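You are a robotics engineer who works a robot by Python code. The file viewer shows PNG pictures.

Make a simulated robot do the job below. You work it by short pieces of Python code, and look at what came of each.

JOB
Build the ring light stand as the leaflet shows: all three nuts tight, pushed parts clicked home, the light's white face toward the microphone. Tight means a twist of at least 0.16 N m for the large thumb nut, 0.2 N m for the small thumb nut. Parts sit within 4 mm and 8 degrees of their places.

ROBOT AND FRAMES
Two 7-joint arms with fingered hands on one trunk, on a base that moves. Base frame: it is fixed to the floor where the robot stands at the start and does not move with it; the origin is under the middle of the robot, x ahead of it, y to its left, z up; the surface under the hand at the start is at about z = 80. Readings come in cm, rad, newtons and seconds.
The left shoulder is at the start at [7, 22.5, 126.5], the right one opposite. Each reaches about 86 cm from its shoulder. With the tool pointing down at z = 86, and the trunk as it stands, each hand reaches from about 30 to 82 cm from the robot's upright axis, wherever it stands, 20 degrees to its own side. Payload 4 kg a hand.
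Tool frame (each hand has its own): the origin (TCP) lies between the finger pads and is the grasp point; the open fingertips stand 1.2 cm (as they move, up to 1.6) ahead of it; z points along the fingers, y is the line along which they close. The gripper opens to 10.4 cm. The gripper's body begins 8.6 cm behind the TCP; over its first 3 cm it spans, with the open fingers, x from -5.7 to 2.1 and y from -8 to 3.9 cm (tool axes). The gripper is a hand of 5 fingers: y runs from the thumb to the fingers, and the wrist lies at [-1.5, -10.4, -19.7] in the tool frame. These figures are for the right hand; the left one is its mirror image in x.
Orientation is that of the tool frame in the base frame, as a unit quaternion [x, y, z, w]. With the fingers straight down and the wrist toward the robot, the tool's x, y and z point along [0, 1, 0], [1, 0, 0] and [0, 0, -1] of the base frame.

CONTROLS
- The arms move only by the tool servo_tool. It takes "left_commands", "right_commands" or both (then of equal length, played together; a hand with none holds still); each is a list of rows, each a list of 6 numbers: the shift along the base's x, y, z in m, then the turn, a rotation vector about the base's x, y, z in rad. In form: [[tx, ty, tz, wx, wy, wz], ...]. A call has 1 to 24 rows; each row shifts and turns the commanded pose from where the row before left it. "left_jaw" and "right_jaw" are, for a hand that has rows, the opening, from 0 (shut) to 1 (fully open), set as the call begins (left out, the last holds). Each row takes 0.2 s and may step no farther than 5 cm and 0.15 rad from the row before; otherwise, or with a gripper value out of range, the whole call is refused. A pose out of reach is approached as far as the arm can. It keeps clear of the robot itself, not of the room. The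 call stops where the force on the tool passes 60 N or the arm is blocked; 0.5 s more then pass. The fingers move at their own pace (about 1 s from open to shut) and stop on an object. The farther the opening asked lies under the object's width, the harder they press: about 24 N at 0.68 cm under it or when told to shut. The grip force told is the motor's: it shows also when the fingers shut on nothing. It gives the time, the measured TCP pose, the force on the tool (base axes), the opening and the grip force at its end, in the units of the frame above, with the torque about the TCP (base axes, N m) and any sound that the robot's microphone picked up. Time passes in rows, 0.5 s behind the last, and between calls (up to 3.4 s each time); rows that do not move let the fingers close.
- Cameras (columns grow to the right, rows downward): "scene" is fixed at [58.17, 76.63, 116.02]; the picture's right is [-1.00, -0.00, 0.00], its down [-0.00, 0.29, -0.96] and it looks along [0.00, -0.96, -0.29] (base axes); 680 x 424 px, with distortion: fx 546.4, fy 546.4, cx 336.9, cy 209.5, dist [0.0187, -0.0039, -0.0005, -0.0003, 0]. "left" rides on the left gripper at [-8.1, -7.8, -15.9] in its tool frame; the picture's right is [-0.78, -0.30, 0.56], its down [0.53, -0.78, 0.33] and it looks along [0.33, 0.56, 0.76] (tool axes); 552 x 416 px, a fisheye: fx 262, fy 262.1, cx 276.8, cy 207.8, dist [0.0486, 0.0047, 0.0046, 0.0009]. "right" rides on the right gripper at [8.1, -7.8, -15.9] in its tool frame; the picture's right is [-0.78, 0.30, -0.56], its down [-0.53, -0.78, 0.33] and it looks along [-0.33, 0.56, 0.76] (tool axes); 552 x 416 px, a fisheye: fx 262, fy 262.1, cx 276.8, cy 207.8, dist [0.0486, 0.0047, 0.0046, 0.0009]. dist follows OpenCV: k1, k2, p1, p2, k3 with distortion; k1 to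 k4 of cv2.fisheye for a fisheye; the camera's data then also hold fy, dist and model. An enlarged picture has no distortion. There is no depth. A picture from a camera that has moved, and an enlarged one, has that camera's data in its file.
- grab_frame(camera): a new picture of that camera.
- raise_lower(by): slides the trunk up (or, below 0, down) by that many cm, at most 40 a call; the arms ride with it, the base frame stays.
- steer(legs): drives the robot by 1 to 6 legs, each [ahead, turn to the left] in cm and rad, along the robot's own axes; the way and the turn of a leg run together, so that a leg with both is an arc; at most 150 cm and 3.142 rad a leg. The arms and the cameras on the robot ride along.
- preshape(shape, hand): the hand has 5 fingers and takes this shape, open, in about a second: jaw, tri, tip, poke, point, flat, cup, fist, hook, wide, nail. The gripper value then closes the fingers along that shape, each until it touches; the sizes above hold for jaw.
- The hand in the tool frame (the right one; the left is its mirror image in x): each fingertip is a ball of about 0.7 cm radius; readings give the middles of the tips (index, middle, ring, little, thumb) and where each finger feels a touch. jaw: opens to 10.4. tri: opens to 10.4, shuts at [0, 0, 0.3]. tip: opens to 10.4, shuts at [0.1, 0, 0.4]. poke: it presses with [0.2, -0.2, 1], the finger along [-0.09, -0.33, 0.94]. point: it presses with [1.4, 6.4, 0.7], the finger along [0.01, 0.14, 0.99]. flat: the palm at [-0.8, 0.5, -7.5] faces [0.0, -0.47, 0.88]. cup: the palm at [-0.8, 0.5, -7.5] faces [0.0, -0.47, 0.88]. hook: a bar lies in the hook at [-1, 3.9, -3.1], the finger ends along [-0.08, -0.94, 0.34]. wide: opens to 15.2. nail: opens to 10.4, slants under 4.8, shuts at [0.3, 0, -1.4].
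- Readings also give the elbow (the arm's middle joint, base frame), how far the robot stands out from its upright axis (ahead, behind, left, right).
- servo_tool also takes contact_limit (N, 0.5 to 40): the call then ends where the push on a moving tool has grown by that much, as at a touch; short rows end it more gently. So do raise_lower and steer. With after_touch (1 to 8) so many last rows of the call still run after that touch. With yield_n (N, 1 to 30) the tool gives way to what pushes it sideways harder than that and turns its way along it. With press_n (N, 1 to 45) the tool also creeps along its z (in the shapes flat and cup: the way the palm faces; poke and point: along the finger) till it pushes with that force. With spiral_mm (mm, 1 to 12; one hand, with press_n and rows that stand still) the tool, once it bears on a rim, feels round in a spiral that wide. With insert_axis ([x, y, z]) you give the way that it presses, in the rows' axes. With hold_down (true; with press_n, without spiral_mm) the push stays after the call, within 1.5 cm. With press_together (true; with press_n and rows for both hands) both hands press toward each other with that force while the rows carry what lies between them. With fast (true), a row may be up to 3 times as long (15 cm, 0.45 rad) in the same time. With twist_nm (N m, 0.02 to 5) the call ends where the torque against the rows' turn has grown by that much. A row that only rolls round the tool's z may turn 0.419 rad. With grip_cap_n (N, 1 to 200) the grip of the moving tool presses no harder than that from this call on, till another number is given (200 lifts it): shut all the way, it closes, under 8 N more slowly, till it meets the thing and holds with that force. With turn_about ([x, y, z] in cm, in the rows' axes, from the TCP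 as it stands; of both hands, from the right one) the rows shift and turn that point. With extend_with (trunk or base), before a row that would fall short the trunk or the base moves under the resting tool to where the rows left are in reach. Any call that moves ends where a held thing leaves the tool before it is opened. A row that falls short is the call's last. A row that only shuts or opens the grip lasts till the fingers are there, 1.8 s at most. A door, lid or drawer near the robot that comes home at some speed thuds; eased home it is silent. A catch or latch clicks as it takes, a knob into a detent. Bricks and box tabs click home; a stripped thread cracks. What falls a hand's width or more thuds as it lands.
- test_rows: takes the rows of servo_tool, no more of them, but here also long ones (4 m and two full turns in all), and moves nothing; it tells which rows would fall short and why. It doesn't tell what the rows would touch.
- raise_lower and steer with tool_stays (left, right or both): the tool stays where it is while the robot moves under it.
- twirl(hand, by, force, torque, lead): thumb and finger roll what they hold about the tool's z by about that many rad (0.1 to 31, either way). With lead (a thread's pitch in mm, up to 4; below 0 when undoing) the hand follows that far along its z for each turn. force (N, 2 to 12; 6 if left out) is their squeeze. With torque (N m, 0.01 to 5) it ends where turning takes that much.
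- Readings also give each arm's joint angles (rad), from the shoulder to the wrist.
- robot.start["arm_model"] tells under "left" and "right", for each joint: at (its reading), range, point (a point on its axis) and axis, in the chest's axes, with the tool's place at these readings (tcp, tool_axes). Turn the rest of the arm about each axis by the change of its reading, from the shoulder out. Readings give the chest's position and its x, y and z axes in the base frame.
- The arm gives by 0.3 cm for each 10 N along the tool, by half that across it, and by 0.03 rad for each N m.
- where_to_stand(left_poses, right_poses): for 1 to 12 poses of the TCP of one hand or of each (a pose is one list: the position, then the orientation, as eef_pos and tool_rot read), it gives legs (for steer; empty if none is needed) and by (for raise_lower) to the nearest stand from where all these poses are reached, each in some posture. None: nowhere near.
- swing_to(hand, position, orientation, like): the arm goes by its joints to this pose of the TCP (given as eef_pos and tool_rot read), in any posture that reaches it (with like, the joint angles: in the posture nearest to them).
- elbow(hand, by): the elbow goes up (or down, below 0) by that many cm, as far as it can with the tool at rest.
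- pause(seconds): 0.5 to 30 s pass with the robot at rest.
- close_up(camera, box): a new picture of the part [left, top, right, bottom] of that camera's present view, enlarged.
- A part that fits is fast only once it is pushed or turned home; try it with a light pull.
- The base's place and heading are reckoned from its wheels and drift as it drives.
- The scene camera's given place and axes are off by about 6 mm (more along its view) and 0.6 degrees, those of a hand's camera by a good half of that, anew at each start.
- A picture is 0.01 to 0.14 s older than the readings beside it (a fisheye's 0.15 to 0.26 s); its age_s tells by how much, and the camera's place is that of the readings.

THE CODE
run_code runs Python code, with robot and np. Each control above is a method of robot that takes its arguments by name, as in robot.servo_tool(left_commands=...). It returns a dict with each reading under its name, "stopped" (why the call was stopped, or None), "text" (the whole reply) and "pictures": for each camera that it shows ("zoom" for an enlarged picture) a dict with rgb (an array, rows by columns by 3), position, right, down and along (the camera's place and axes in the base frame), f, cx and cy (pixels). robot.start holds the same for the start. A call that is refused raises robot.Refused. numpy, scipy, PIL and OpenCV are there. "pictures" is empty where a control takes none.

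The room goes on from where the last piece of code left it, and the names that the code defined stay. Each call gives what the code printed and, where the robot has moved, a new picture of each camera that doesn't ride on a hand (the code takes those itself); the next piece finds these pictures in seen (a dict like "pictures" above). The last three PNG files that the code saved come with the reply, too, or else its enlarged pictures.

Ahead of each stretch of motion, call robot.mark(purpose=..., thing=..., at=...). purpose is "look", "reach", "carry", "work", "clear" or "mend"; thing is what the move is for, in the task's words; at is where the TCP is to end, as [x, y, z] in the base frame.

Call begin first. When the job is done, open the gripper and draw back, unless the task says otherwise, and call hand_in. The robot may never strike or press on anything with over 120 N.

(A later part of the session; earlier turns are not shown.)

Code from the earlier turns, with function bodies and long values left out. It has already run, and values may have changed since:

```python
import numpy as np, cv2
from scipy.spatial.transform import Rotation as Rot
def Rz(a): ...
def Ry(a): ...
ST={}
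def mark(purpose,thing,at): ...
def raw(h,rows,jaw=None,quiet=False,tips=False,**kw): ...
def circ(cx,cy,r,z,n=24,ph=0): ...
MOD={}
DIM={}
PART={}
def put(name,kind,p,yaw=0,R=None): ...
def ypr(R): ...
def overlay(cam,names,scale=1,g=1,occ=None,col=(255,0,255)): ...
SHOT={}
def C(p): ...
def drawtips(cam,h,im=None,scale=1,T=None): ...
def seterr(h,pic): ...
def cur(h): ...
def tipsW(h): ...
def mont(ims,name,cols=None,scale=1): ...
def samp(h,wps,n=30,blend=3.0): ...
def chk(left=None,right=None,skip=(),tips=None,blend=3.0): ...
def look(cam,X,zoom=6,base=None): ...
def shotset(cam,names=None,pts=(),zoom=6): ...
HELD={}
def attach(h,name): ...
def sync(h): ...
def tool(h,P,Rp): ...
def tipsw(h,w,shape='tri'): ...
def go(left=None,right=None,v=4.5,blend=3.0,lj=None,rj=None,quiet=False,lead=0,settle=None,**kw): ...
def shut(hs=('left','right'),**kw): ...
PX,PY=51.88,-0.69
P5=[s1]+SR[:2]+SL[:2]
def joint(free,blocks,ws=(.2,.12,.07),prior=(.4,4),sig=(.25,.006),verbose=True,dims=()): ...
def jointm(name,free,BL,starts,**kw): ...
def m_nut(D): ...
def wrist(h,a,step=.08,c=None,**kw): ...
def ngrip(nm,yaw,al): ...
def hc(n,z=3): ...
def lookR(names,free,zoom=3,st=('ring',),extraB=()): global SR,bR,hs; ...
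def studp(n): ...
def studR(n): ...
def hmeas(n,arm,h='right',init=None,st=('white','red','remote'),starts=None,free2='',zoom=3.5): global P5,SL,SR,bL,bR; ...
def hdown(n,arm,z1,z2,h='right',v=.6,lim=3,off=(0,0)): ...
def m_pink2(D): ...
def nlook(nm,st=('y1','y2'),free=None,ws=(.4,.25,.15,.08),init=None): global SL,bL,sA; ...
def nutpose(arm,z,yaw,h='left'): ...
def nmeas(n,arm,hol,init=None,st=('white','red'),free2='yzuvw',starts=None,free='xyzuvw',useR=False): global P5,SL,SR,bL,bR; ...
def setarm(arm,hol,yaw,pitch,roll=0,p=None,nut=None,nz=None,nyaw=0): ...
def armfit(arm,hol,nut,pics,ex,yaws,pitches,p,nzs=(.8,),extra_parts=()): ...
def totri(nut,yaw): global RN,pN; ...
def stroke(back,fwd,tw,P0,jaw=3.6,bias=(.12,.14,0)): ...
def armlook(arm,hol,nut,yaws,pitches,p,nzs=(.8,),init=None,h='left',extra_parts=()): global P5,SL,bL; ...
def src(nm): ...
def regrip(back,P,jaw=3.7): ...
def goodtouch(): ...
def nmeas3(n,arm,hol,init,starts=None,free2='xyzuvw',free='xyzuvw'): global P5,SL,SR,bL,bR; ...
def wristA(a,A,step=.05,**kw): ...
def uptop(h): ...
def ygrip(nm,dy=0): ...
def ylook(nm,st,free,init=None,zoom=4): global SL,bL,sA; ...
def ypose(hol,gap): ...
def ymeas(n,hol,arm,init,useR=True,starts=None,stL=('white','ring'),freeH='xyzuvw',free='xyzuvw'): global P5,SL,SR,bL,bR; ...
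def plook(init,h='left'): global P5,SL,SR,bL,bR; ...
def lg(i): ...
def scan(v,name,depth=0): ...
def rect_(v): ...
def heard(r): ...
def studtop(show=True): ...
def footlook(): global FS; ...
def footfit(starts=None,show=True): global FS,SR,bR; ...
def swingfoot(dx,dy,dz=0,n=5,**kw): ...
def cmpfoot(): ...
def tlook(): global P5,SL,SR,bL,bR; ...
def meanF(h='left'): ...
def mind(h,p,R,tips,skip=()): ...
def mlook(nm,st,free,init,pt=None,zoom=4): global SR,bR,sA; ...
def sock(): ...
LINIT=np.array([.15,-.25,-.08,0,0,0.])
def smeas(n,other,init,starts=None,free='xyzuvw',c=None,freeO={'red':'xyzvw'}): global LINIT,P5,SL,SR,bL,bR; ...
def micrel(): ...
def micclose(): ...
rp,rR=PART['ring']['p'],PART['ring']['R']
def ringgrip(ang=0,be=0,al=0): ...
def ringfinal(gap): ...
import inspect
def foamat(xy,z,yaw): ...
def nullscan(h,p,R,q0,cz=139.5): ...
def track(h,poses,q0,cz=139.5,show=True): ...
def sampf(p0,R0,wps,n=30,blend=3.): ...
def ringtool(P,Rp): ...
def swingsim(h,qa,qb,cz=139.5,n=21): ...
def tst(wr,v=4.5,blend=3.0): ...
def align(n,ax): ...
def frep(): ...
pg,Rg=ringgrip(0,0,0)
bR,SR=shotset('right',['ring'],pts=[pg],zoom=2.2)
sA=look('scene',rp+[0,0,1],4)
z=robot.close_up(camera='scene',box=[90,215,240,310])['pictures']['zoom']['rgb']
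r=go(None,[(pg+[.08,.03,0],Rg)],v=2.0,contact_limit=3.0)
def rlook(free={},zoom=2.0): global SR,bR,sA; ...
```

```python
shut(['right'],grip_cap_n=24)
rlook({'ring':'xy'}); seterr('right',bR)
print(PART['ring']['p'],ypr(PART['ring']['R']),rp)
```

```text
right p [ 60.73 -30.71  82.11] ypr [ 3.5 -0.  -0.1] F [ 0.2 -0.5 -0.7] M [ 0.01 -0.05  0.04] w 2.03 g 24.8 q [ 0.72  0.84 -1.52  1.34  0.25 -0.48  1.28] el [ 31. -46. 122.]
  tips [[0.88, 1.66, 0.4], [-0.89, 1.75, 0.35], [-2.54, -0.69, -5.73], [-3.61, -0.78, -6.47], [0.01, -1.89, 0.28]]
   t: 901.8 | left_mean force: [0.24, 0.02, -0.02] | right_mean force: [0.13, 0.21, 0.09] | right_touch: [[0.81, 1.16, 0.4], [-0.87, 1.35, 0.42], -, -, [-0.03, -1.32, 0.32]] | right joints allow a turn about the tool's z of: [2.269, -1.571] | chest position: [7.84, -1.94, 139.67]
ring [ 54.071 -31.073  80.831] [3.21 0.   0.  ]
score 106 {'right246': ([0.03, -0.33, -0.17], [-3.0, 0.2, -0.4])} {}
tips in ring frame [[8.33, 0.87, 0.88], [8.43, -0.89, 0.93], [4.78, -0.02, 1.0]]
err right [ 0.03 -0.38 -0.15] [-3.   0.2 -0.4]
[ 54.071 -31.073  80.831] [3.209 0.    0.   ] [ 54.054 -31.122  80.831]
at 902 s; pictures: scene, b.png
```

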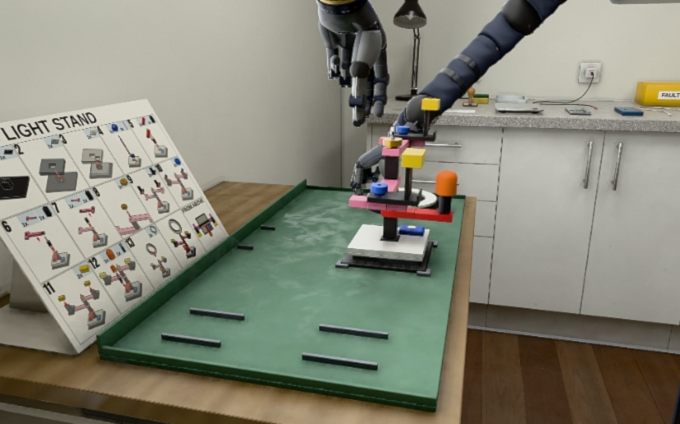

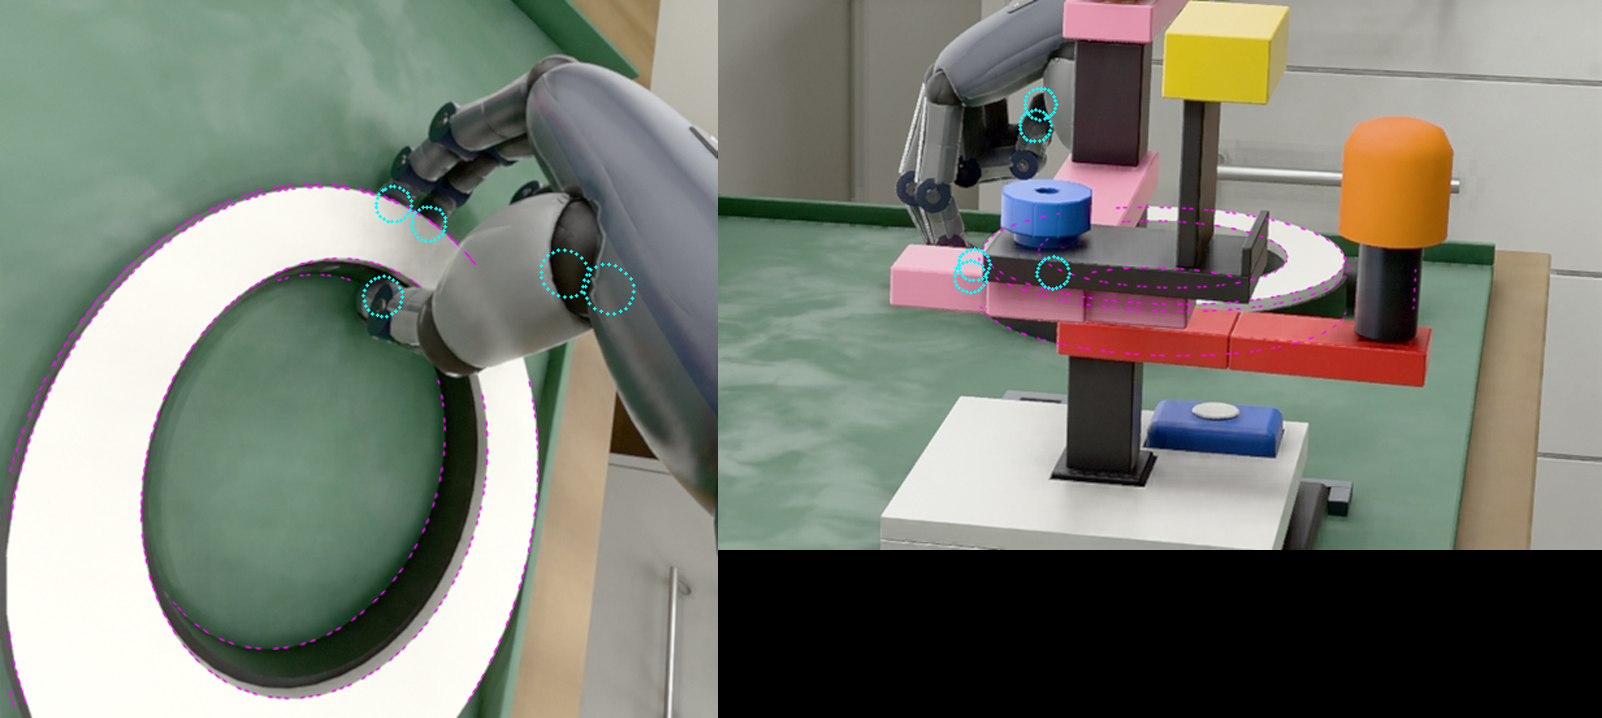

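```python
attach('right','ring'); p,R=cur('right')
SE=np.array([-10.84,0,1.15])
def ringat(se,th,yaw=0):
    Rn=Rz(yaw)@Ry(-th); return tool('right',np.array(se,float)-Rn@SE,Rn)
se0=PART['ring']['p']+PART['ring']['R']@SE; print(se0)
wr=[ringat(se0+[0.3,0,2.5],6,3.2),ringat([47,-31.5,92],45,2),ringat([52,-28,103],85,0),ringat([52,-14,108],90),ringat([PX,PY,106.5],90),ringat([PX,PY,104.5],90)]
for a,b in wr: print(a.round(1))
print(tst(wr,v=4)); chk(None,wr,skip=('ring',),blend=3)
S=samp('right',wr,40); print([mind('right',a,b,tipsw('right',2.),('ring',))[0] for a,b in S])
nm,a_,Q_=HELD['right']
print([ (pp+RR@a_+RR@Q_@SE).round(0).tolist() for pp,RR in S[::3]])
track('right',S,ST['right']['q']);
print({k:(PART[k]['p'].round(1).tolist()) for k in PART})
```

```text
[ 43.248 -31.68   81.981]
[ 61.  -30.6  86.4]
[ 59.4 -31.  104.5]
[ 53.5 -27.9 120.6]
[ 52.  -13.9 125.6]
[ 51.8  -0.6 124.1]
[ 51.8  -0.6 122.1]
(22, 'every row is in reach')
clear right {'floor': (0.0, 'held', 0)}
[0.1, 2.1, 4.0, 5.7, 5.6, 5.6, 5.6, 5.6, 5.7, 6.0, 6.3, 6.7, 7.2, 7.6, 7.9, 8.2, 8.6, 8.9, 9, 9, 9, 9, 9, 9, 9, 9, 9, 9, 9, 9, 9, 9, 9, 9, 9, 9, 9, 9, 9, 9]
[[43.0, -32.0, 82.0], [44.0, -32.0, 85.0], [44.0, -32.0, 87.0], [45.0, -32.0, 89.0], [46.0, -32.0, 91.0], [48.0, -31.0, 93.0], [49.0, -30.0, 96.0], [50.0, -29.0, 99.0], [52.0, -27.0, 103.0], [52.0, -22.0, 105.0], [52.0, -17.0, 107.0], [52.0, -11.0, 108.0], [52.0, -5.0, 107.0], [52.0, -1.0, 104.0]]
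   (0.0, 1.05, [0.72, 0.84, -1.51, 1.33, 0.26, -0.47, 1.25], [31.0, -46.0, 122.0])
   (0.0, 0.82, [0.47, 1.02, -1.19, 1.69, -0.22, -0.58, 1.52], [24.0, -50.0, 123.0])
   (0.0, 0.61, [0.2, 1.12, -0.95, 1.91, -0.74, -0.68, 1.86], [19.0, -51.0, 124.0])
   (0.0, 0.47, [0.01, 1.16, -0.8, 2.04, -1.16, -0.87, 2.1], [16.0, -52.0, 125.0])
   (0.0, 0.39, [-0.1, 1.14, -0.76, 2.12, -1.49, -1.1, 2.21], [15.0, -52.0, 124.0])
   (0.0, 0.32, [-0.11, 1.06, -0.76, 2.19, -1.72, -1.23, 2.16], [15.0, -51.0, 122.0])
   (0.0, 0.25, [-0.0, 0.78, -0.87, 2.27, -1.79, -1.13, 1.85], [16.0, -45.0, 115.0])
   (0.0, 0.35, [0.09, 0.47, -1.03, 2.16, -1.87, -1.1, 1.65], [19.0, -36.0, 110.0])
   (0.0, 0.53, [0.16, 0.31, -1.16, 1.98, -1.93, -1.17, 1.64], [21.0, -31.0, 108.0])
  worst 0.0 0.25
{'white': [51.8, -0.6, 82.7], 'steel': [51.8, -0.7, 81.6], 'base': [51.9, -0.7, 80.8], 'red': [51.9, -0.6, 88.3], 'pinkL': [51.9, -0.8, 93.5], 'pinkR': [51.9, -0.6, 98.7], 'sp1': [51.9, -0.7, 94.6], 'sp2': [51.8, -0.7, 89.4], 'sp3': [51.8, -0.7, 84.2], 'pole': [51.9, -0.7, 81.5], 'y1': [47.1, -13.5, 105.0], 'y2': [47.0, 12.2, 99.9], 'nutA': [51.8, 12.0, 95.1], 'nutB': [52.0, -13.3, 100.1], 'nutL': [51.9, -0.7, 99.9], 'mstand': [56.3, -13.3, 80.8], 'mic': [42.8, -0.5, 88.4], 'foam': [42.7, -0.4, 92.5], 'remote': [48.5, -4.4, 83.2], 'ring': [54.1, -31.1, 80.8], 'h1': [51.8, 11.9, 94.3], 'h2': [52.0, -13.3, 99.4]}
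at 902 s; pictures: scene
```

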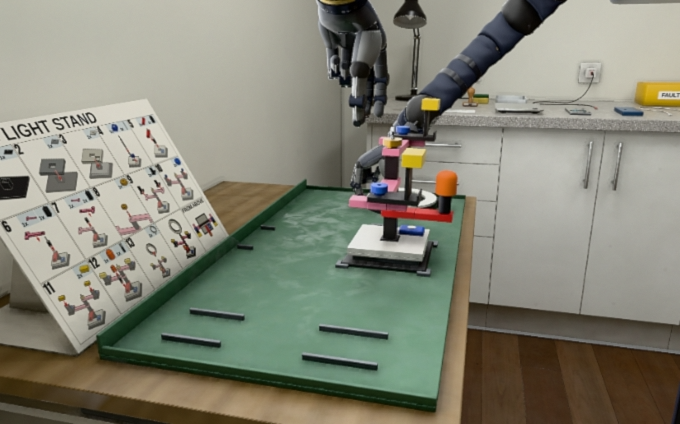

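```python
mark('carry','ring light',wr[-1][0])
r=go(None,wr[:1],v=1.5); sync('right'); print(heard(r),meanF('right'))
rlook({'ring':'xyzuvw'})
print(PART['ring']['p'],ypr(PART['ring']['R']))
```

```text
right p [ 61.19 -30.83  86.43] ypr [ 3.2 -5.9 -0.2] F [ 0.4 -0.6 -0.9] M [-0.01 -0.13  0.03] w 1.83 g 23.7 q [ 0.66  0.94 -1.41  1.52  0.08 -0.55  1.36] el [ 29. -48. 123.]
   t: 903.8 | left_mean force: [-0.25, -0.17, 0.06] | right_mean force: [-0.1, -0.07, -0.93] | right_touch: [[0.95, 1.14, 0.45], [-0.84, 1.08, 0.4], -, -, [0.07, -1.38, 0.25]] | right joints allow a turn about the tool's z of: [2.967, -5.585] | chest position: [7.83, -1.94, 139.67]
[] [-0.081 -0.091 -0.93 ]
ring [ 54.543 -30.903  84.488] [ 5.01 -7.4  -0.61]
score 115 {'right247': ([-0.1, -0.16, 0.07], [-2.1, 0.9, -0.9])} {}
tips in ring frame [[8.5, 0.31, 0.63], [8.49, -1.39, 0.58], [4.93, -0.45, 0.84]]
[ 54.543 -30.903  84.488] [ 5.007 -7.404 -0.614]
at 904 s; pictures: scene, b.png
```

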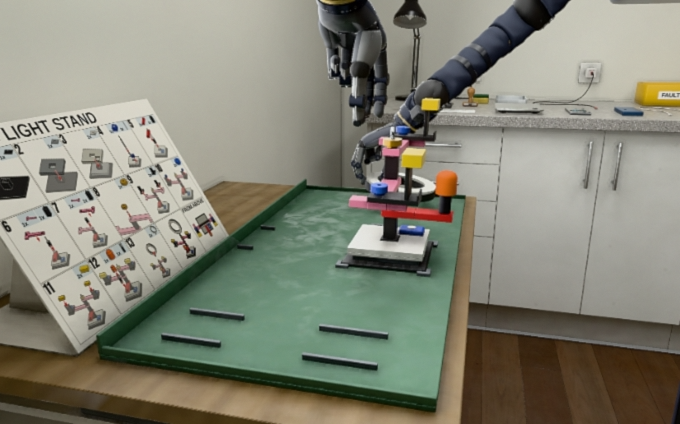

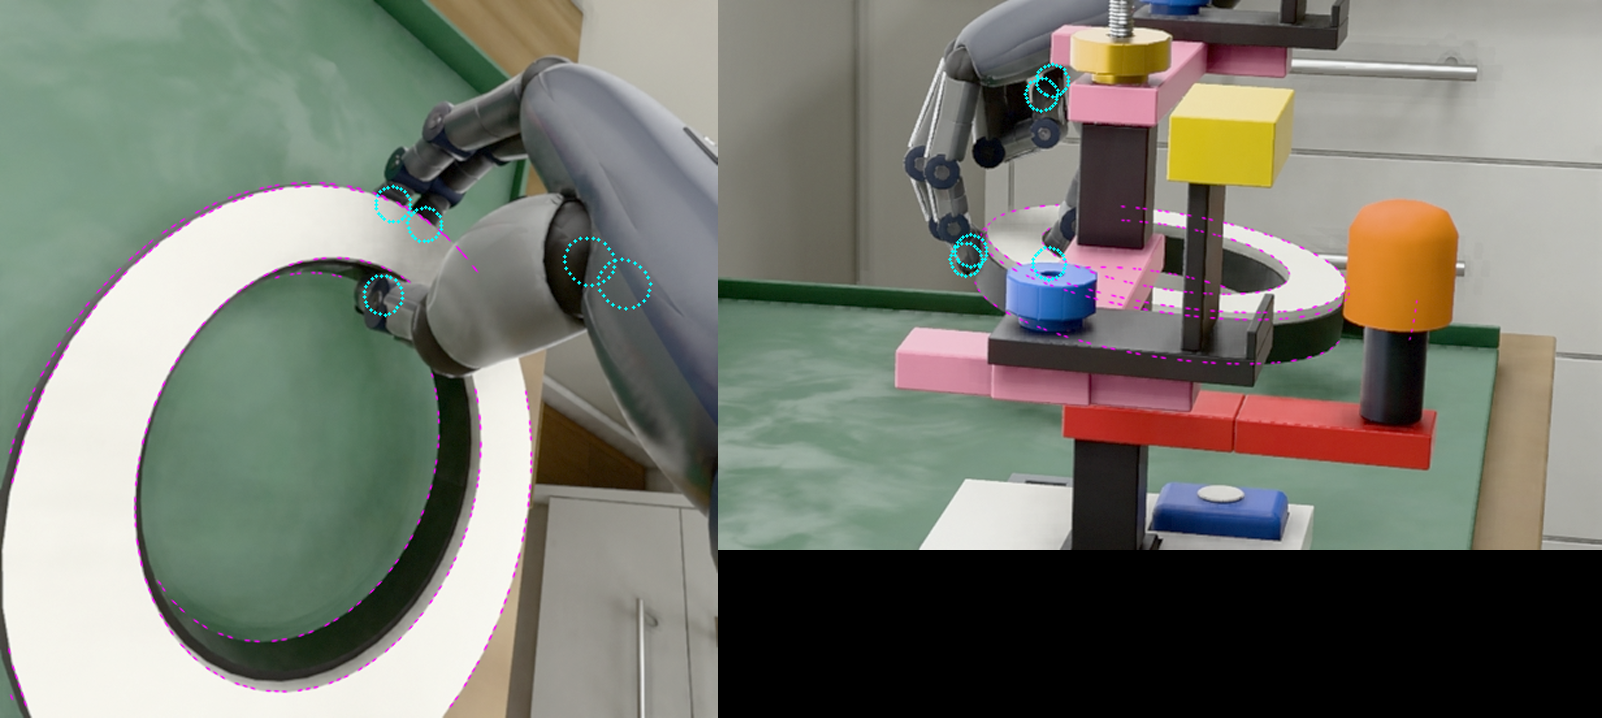

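```python
sync('right')
wr2=wr[1:5]+[ringat([PX,PY,105.0],90)]
print(tst(wr2,v=4))
r=go(None,wr2,v=4.0); sync('right'); print(heard(r),meanF('right'))
v1=look('scene',[PX,PY,104],6); v2=look('scene',[PX,PY,112],2.2)
bL,SL=shotset('left',['nutL'],pts=[[PX,PY,104]],zoom=5); SHOT[bL['shot']]=LINIT.copy()
init=SHOT[bR['shot']].copy(); bR,SR=shotset('right',['ring'],pts=[[PX,PY,104]],zoom=4); SHOT[bR['shot']]=init
mont([overlay(C(p_),['ring','nutL','pole'],1,.7) for p_ in (v1,v2,SL[0],SR[0],bL,bR)],'b.png',3)
```

```text
(21, 'every row is in reach')
right p [ 51.84  -0.64 122.54] ypr [ 98.3 -89.  -98.1] F [ 0.1 -0.7 -0.7] M [ 0.01  0.04 -0.04] w 1.75 g 24.0 q [ 0.24  0.34 -1.24  2.   -1.86 -1.25  1.59] el [ 23. -32. 109.]
   t: 909.4 | left_mean force: [-0.33, -0.04, 0.01] | right_mean force: [0.02, -0.22, -1.52] | right_touch: [[0.74, 1.19, 0.42], [-0.97, 1.09, 0.41], -, -, [-0.04, -1.39, 0.3]] | right joints allow a turn about the tool's z of: [1.396, -4.014] | chest position: [7.84, -1.92, 139.69]
[] [ 0.07  -0.209 -1.52 ]
at 909 s; pictures: scene, b.png
```

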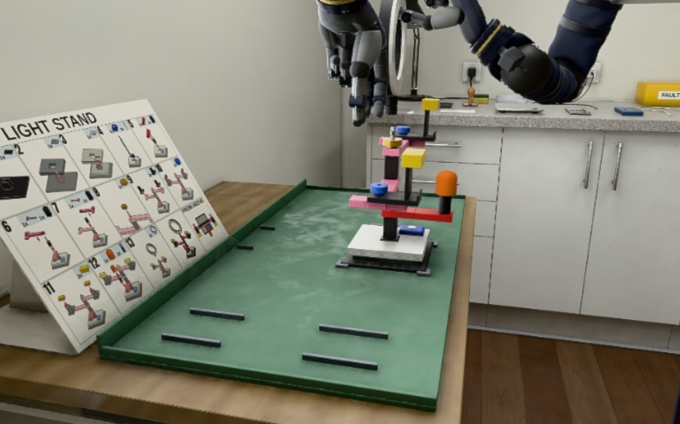

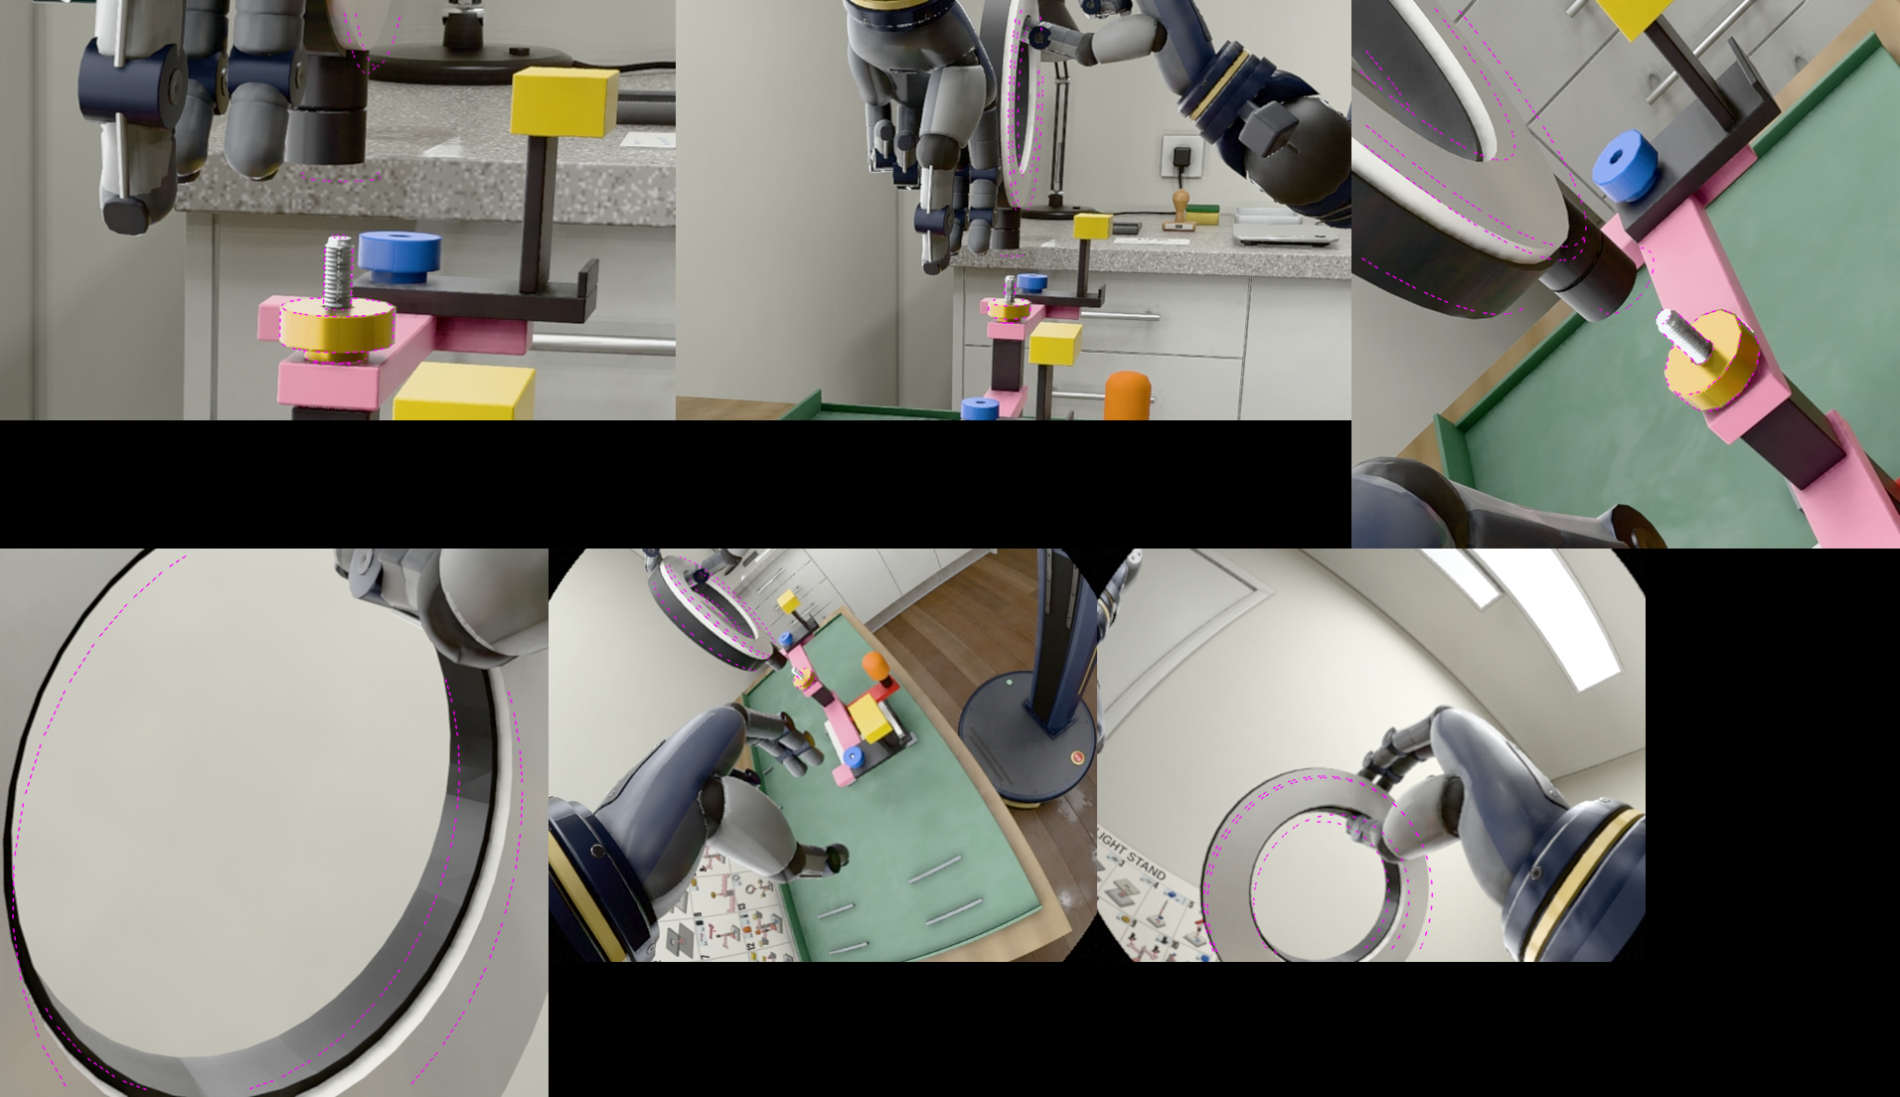

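```python
def m_stem(D): return (circ(0,0,D['r'],0,20)+circ(0,0,D['r'],D['g'],20),[('c',0,0,D['r'],0,2.7)],[],[(0,0,D['r'],.1,D['g']-.1)])
MOD['stem']=m_stem; DIM['stem']=dict(r=1.12,g=1.58)
def setstem():
    put('stem','stem',PART['ring']['p']+PART['ring']['R']@SE,R=PART['ring']['R']@Ry(90))
PART['foam']['p']=np.array([42.73,-.45,92.55])
def rmeas(dims=(),first=False):
    global bL,SL,bR,SR,LINIT,v1,v2,P5
    setstem(); c=PART['stem']['p'].copy()
    v1=look('scene',(c+[PX,PY,103])/2,6); v2=look('scene',PART['ring']['p'],3)
    bL,SL=shotset('left',[],pts=[(c+[PX,PY,103])/2],zoom=6); SHOT[bL['shot']]=LINIT.copy()
    z=look('left',PART['ring']['p'],2.6,bL); z['shot']=bL['shot']; SL.append(z)
    z=look('left',[49,0,90],3,bL); z['shot']=bL['shot']; SL.append(z)
    P5=[v1,SL[0],v2,SL[1]]
    for p_ in P5+SL: p_['occ']=[k for k in PART if k not in('ring','stem')]
    B0=[(p_,k) for p_ in (v1,SL[0]) for k in ('nutL','pole','pinkR')]+[(SL[2],k) for k in ('white','red','mic','pinkL')]
    joint({'nutL':'xyz'},B0,ws=(.3,.15,.08),prior=(.1,2),verbose=False); LINIT=SHOT[bL['shot']].copy()
    q,Rq=PART['stem']['p'].copy(),PART['stem']['R'].copy()
    ds=[[0,0,0]]+([[.35,0,.4],[.35,.4,.4],[.35,-.4,.4]] if first else [[.2,0,0],[-.2,0,0],[0,.25,0],[0,-.25,0]])
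    jointm('stem','xyz',[(v1,'stem'),(SL[0],'stem')]+B0,[(q+d,Rq) for d in ds],ws=(.3,.15,.08),prior=(.5,6),dims=dims)
    PART['ring']['p']=PART['stem']['p']-PART['ring']['R']@SE
    q,Rq=PART['ring']['p'].copy(),PART['ring']['R'].copy()
    joint({'ring':'xyzvw'},[(v2,'ring'),(SL[1],'ring'),(SL[0],'ring'),(v1,'ring')]+B0,ws=(.4,.25,.15,.08),prior=(.5,4),verbose=False)
    cen=PART['ring']['p']+PART['ring']['R']@[0,0,1.15]; n=PART['ring']['R'][:,2]; a=cen-PART['stem']['p']
    print('stem end',PART['stem']['p'].round(2),'nut',PART['nutL']['p'].round(2),'pole',PART['pole']['p'].round(2),'len',np.linalg.norm(a).round(2),'lean deg',np.degrees(a[:2]/a[2]).round(1),'normal',n.round(3),'yaw',np.degrees(np.arctan2(-n[1],-n[0])).round(1),DIM['stem'])
    mont([overlay(C(p_),['stem','nutL','pole'],1,.6) for p_ in P5[:2]]+[overlay(C(p_),['ring'],1,.6) for p_ in P5[2:]],'b.png',2,scale=1.3)
rmeas(dims=[('stem','r'),('stem','g')],first=True)
```

```text
133 [ 52.25  -0.39 105.39] [ 0.3 -0.1 -0.7]
130 [ 52.25  -0.44 105.38] [ 0.3 -0.1 -0.7]
129 [ 51.82  -0.58 105.05] [ 0.3 -0.1 -0.7]
124 [ 52.34  -1.28 105.27] [ 0.3 -0.1 -0.7]
{'left250': ([0.1, -0.17, 0.12], [3.3, -1.8, 0.6])}
stem end [ 52.25  -0.39 105.39] nut [51.87 -0.65 99.9 ] pole [51.88 -0.69 81.5 ] len 10.87 lean deg [-1.1  0.5] normal [-1.    -0.005 -0.01 ] yaw 0.3 {'r': np.float64(1.1277577163446952), 'g': np.float64(1.4504032696379092)}
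at 909 s; pictures: b.png
```

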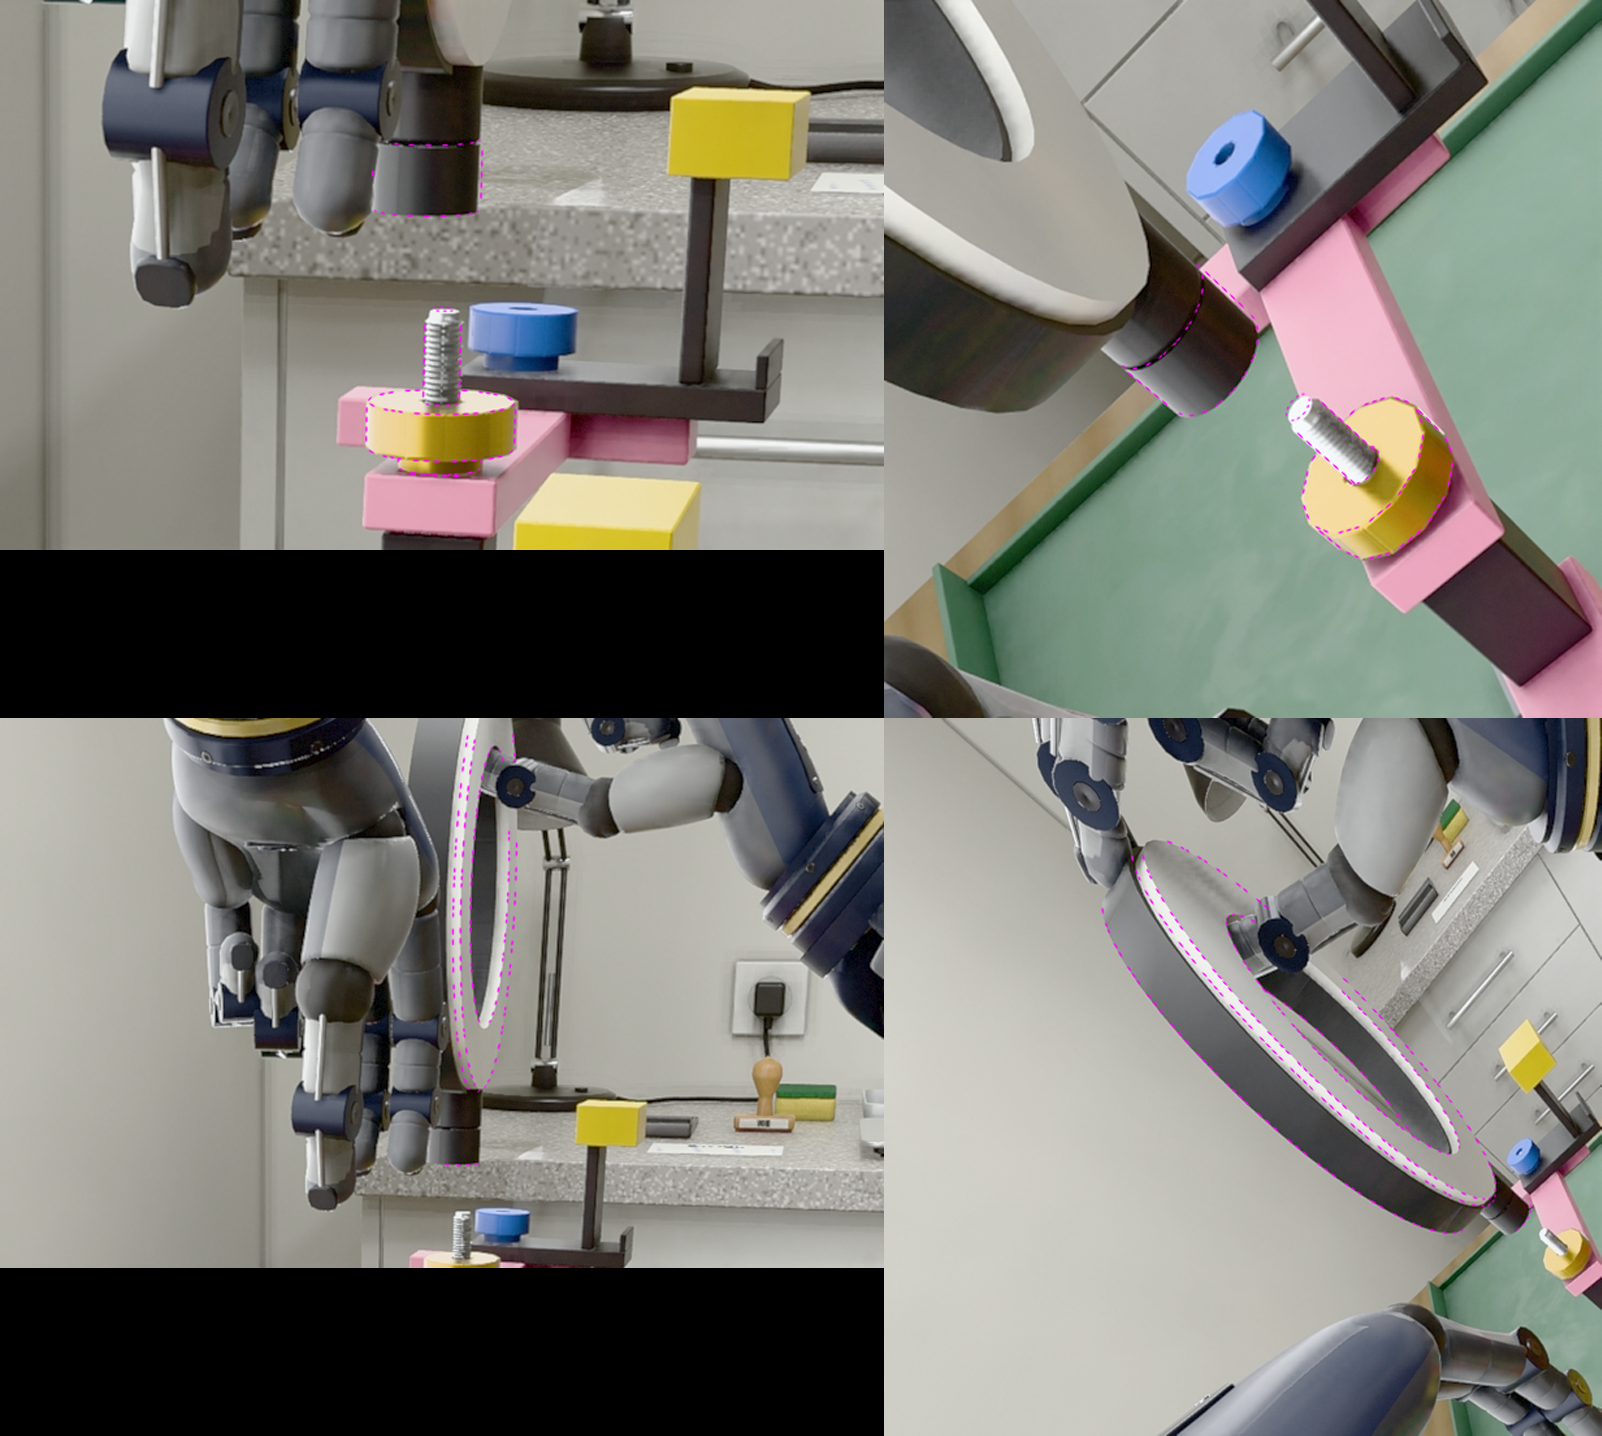

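```python
def fixring():
    cen=PART['ring']['p']+PART['ring']['R']@[0,0,1.15]; n=PART['ring']['R'][:,2]; a=cen-PART['stem']['p']; a/=np.linalg.norm(a)
    a2=a-n*(a@n)*.5; a2/=np.linalg.norm(a2); n=n-a2*(n@a2); n/=np.linalg.norm(n)
    PART['ring']['R']=np.c_[a2,np.cross(n,a2),n]; PART['ring']['p']=PART['stem']['p']-PART['ring']['R']@SE; attach('right','ring')
fixring()
SXY=np.array([51.87,-.66])
pt,Rt=ringat([*SXY,103.6],90); print(pt-cur('right')[0],np.degrees(Rot.from_matrix(Rt@cur('right')[1].T).as_rotvec()))
mark('carry','ring light',pt)
r=go(None,[(pt,Rt)],v=1.0,contact_limit=2.5); sync('right'); print(meanF('right'))
rmeas()
```

```text
[-0.128 -0.409 -1.79 ] [ 0.469  0.845 -0.265]
right p [ 51.67  -1.11 120.72] ypr [ 11.5 -89.4 -11.8] F [ 0.1  0.1 -2. ] M [0.01 0.01 0.  ] w 1.79 g 23.8 q [ 0.22  0.35 -1.25  1.96 -1.88 -1.28  1.64] el [ 23. -32. 109.]
   t: 911.1 | left_mean force: [0.02, -0.3, 0.11] | right_mean force: [-0.07, 0.05, -1.12] | right_touch: [[0.79, 1.16, 0.36], [-0.95, 1.18, 0.43], -, -, [-0.17, -1.31, 0.34]] | right joints allow a turn about the tool's z of: [1.396, -4.014] | chest position: [7.84, -1.92, 139.69]
[-0.08   0.032 -1.12 ]
131 [ 51.89  -0.8  103.58] [-0.3 -0.1  0.4]
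131 [ 51.88  -0.78 103.58] [-0.3 -0.1  0.4]
131 [ 51.89  -0.79 103.58] [-0.3 -0.1  0.4]
131 [ 51.89  -0.78 103.58] [-0.3 -0.1  0.4]
131 [ 51.89  -0.79 103.58] [-0.3 -0.1  0.4]
{'left251': ([0.14, -0.18, 0.07], [2.8, -1.3, -0.5])}
stem end [ 51.89  -0.8  103.58] nut [51.87 -0.6  99.92] pole [51.88 -0.69 81.5 ] len 10.86 lean deg [-0.6  0.2] normal [-1.     0.014  0.001] yaw -0.8 {'r': np.float64(1.1277577163446952), 'g': np.float64(1.4504032696379092)}
at 911 s; pictures: scene, b.png
```

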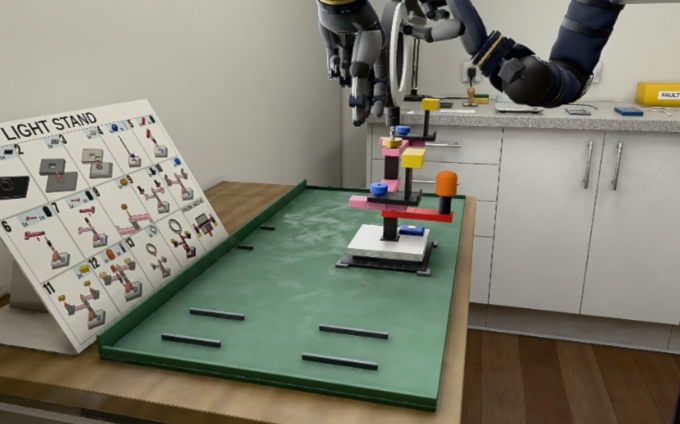

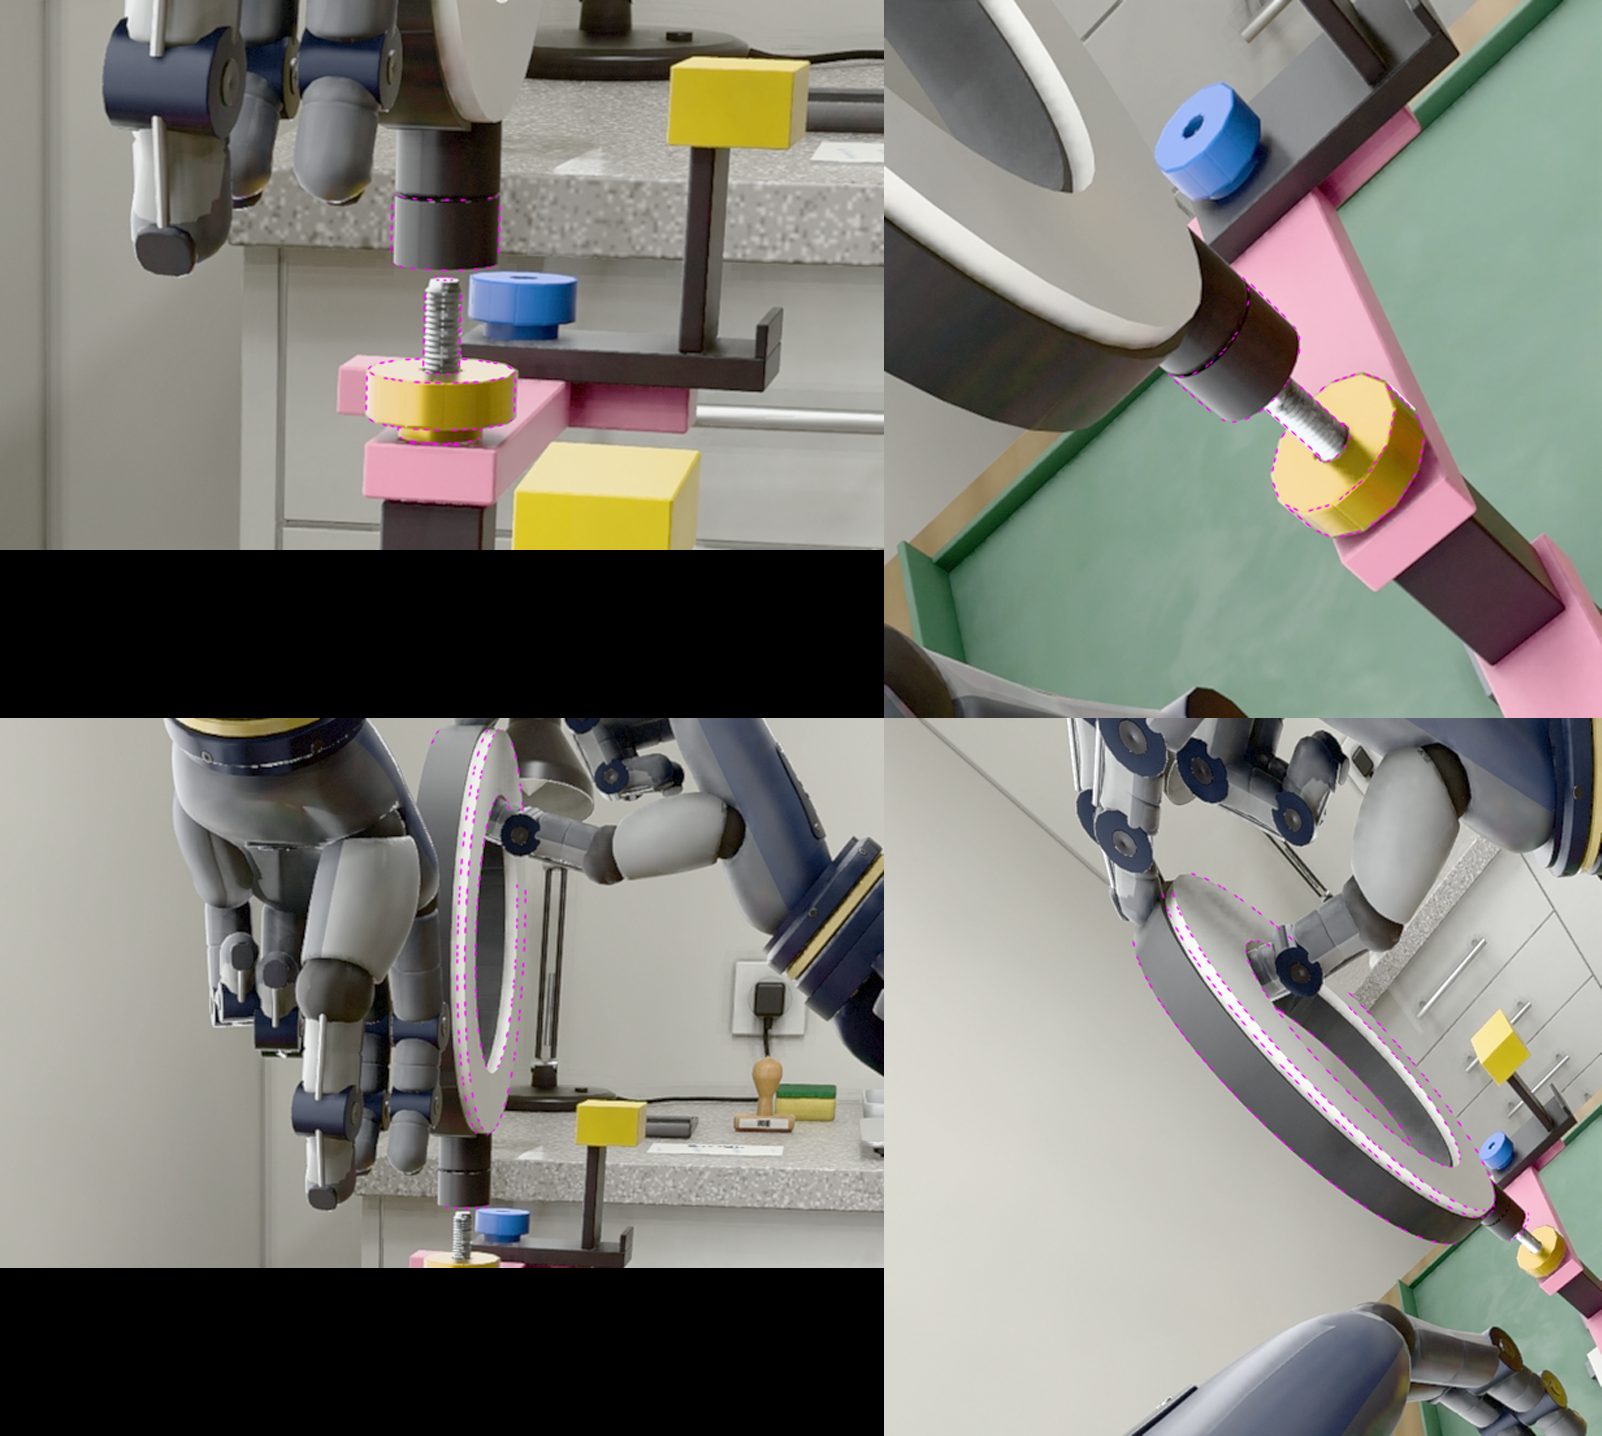

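```python
fixring()
mark('work','ring light',cur('right')[0]-[0,0,1.8])
r=raw('right',[[0,.06,-.05]]*2+[[0,0,-.09]]*20+[[0,0,0]]*2,contact_limit=2.0); sync('right')
print(r['stopped'],heard(r),meanF('right'))
rmeas()
```

```text
right p [ 51.61  -0.98 120.45] ypr [ 10.8 -89.3 -11. ] F [-0.3  0.3 -1.9] M [-0.01 -0.02  0.01] w 1.82 g 24.3 q [ 0.22  0.34 -1.25  1.95 -1.89 -1.29  1.64] el [ 23. -32. 109.]
   t: 913.3 | right_touch: [[0.83, 1.19, 0.32], [-0.97, 1.34, 0.32], -, -, [-0.19, -1.39, 0.3]] | right joints allow a turn about the tool's z of: [1.396, -2.967] | chest position: [7.86, -1.92, 139.69] | stopped in row 8 (right hand): the force on the tool changed by as much as was asked; the commanded pose now lies on the row's line, as far along as the tool got
stopped in row 8 (right hand): the force on the tool changed by as much as was asked; the commanded pose now lies on the row's line, as far along as the tool got [] [-0.287  0.343 -1.9  ]
125 [ 51.64  -1.28 103.34] [-0.7 -0.1 -0.2]
121 [ 51.54  -0.8  103.34] [-0.7 -0.1 -0.2]
119 [ 51.84  -0.94 103.32] [-0.7 -0.1 -0.2]
117 [ 51.67  -0.44 103.38] [-0.7 -0.1 -0.2]
117 [ 52.09  -0.84 103.31] [-0.7 -0.1 -0.2]
{'left252': ([0.15, -0.17, 0.08], [3.8, -2.0, -0.4])}
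stem end [ 51.64  -1.28 103.34] nut [51.87 -0.56 99.91] pole [51.88 -0.69 81.5 ] len 10.83 lean deg [0. 2.] normal [-1.     0.015  0.012] yaw -0.8 {'r': np.float64(1.1277577163446952), 'g': np.float64(1.4504032696379092)}
at 913 s; pictures: scene, b.png
```

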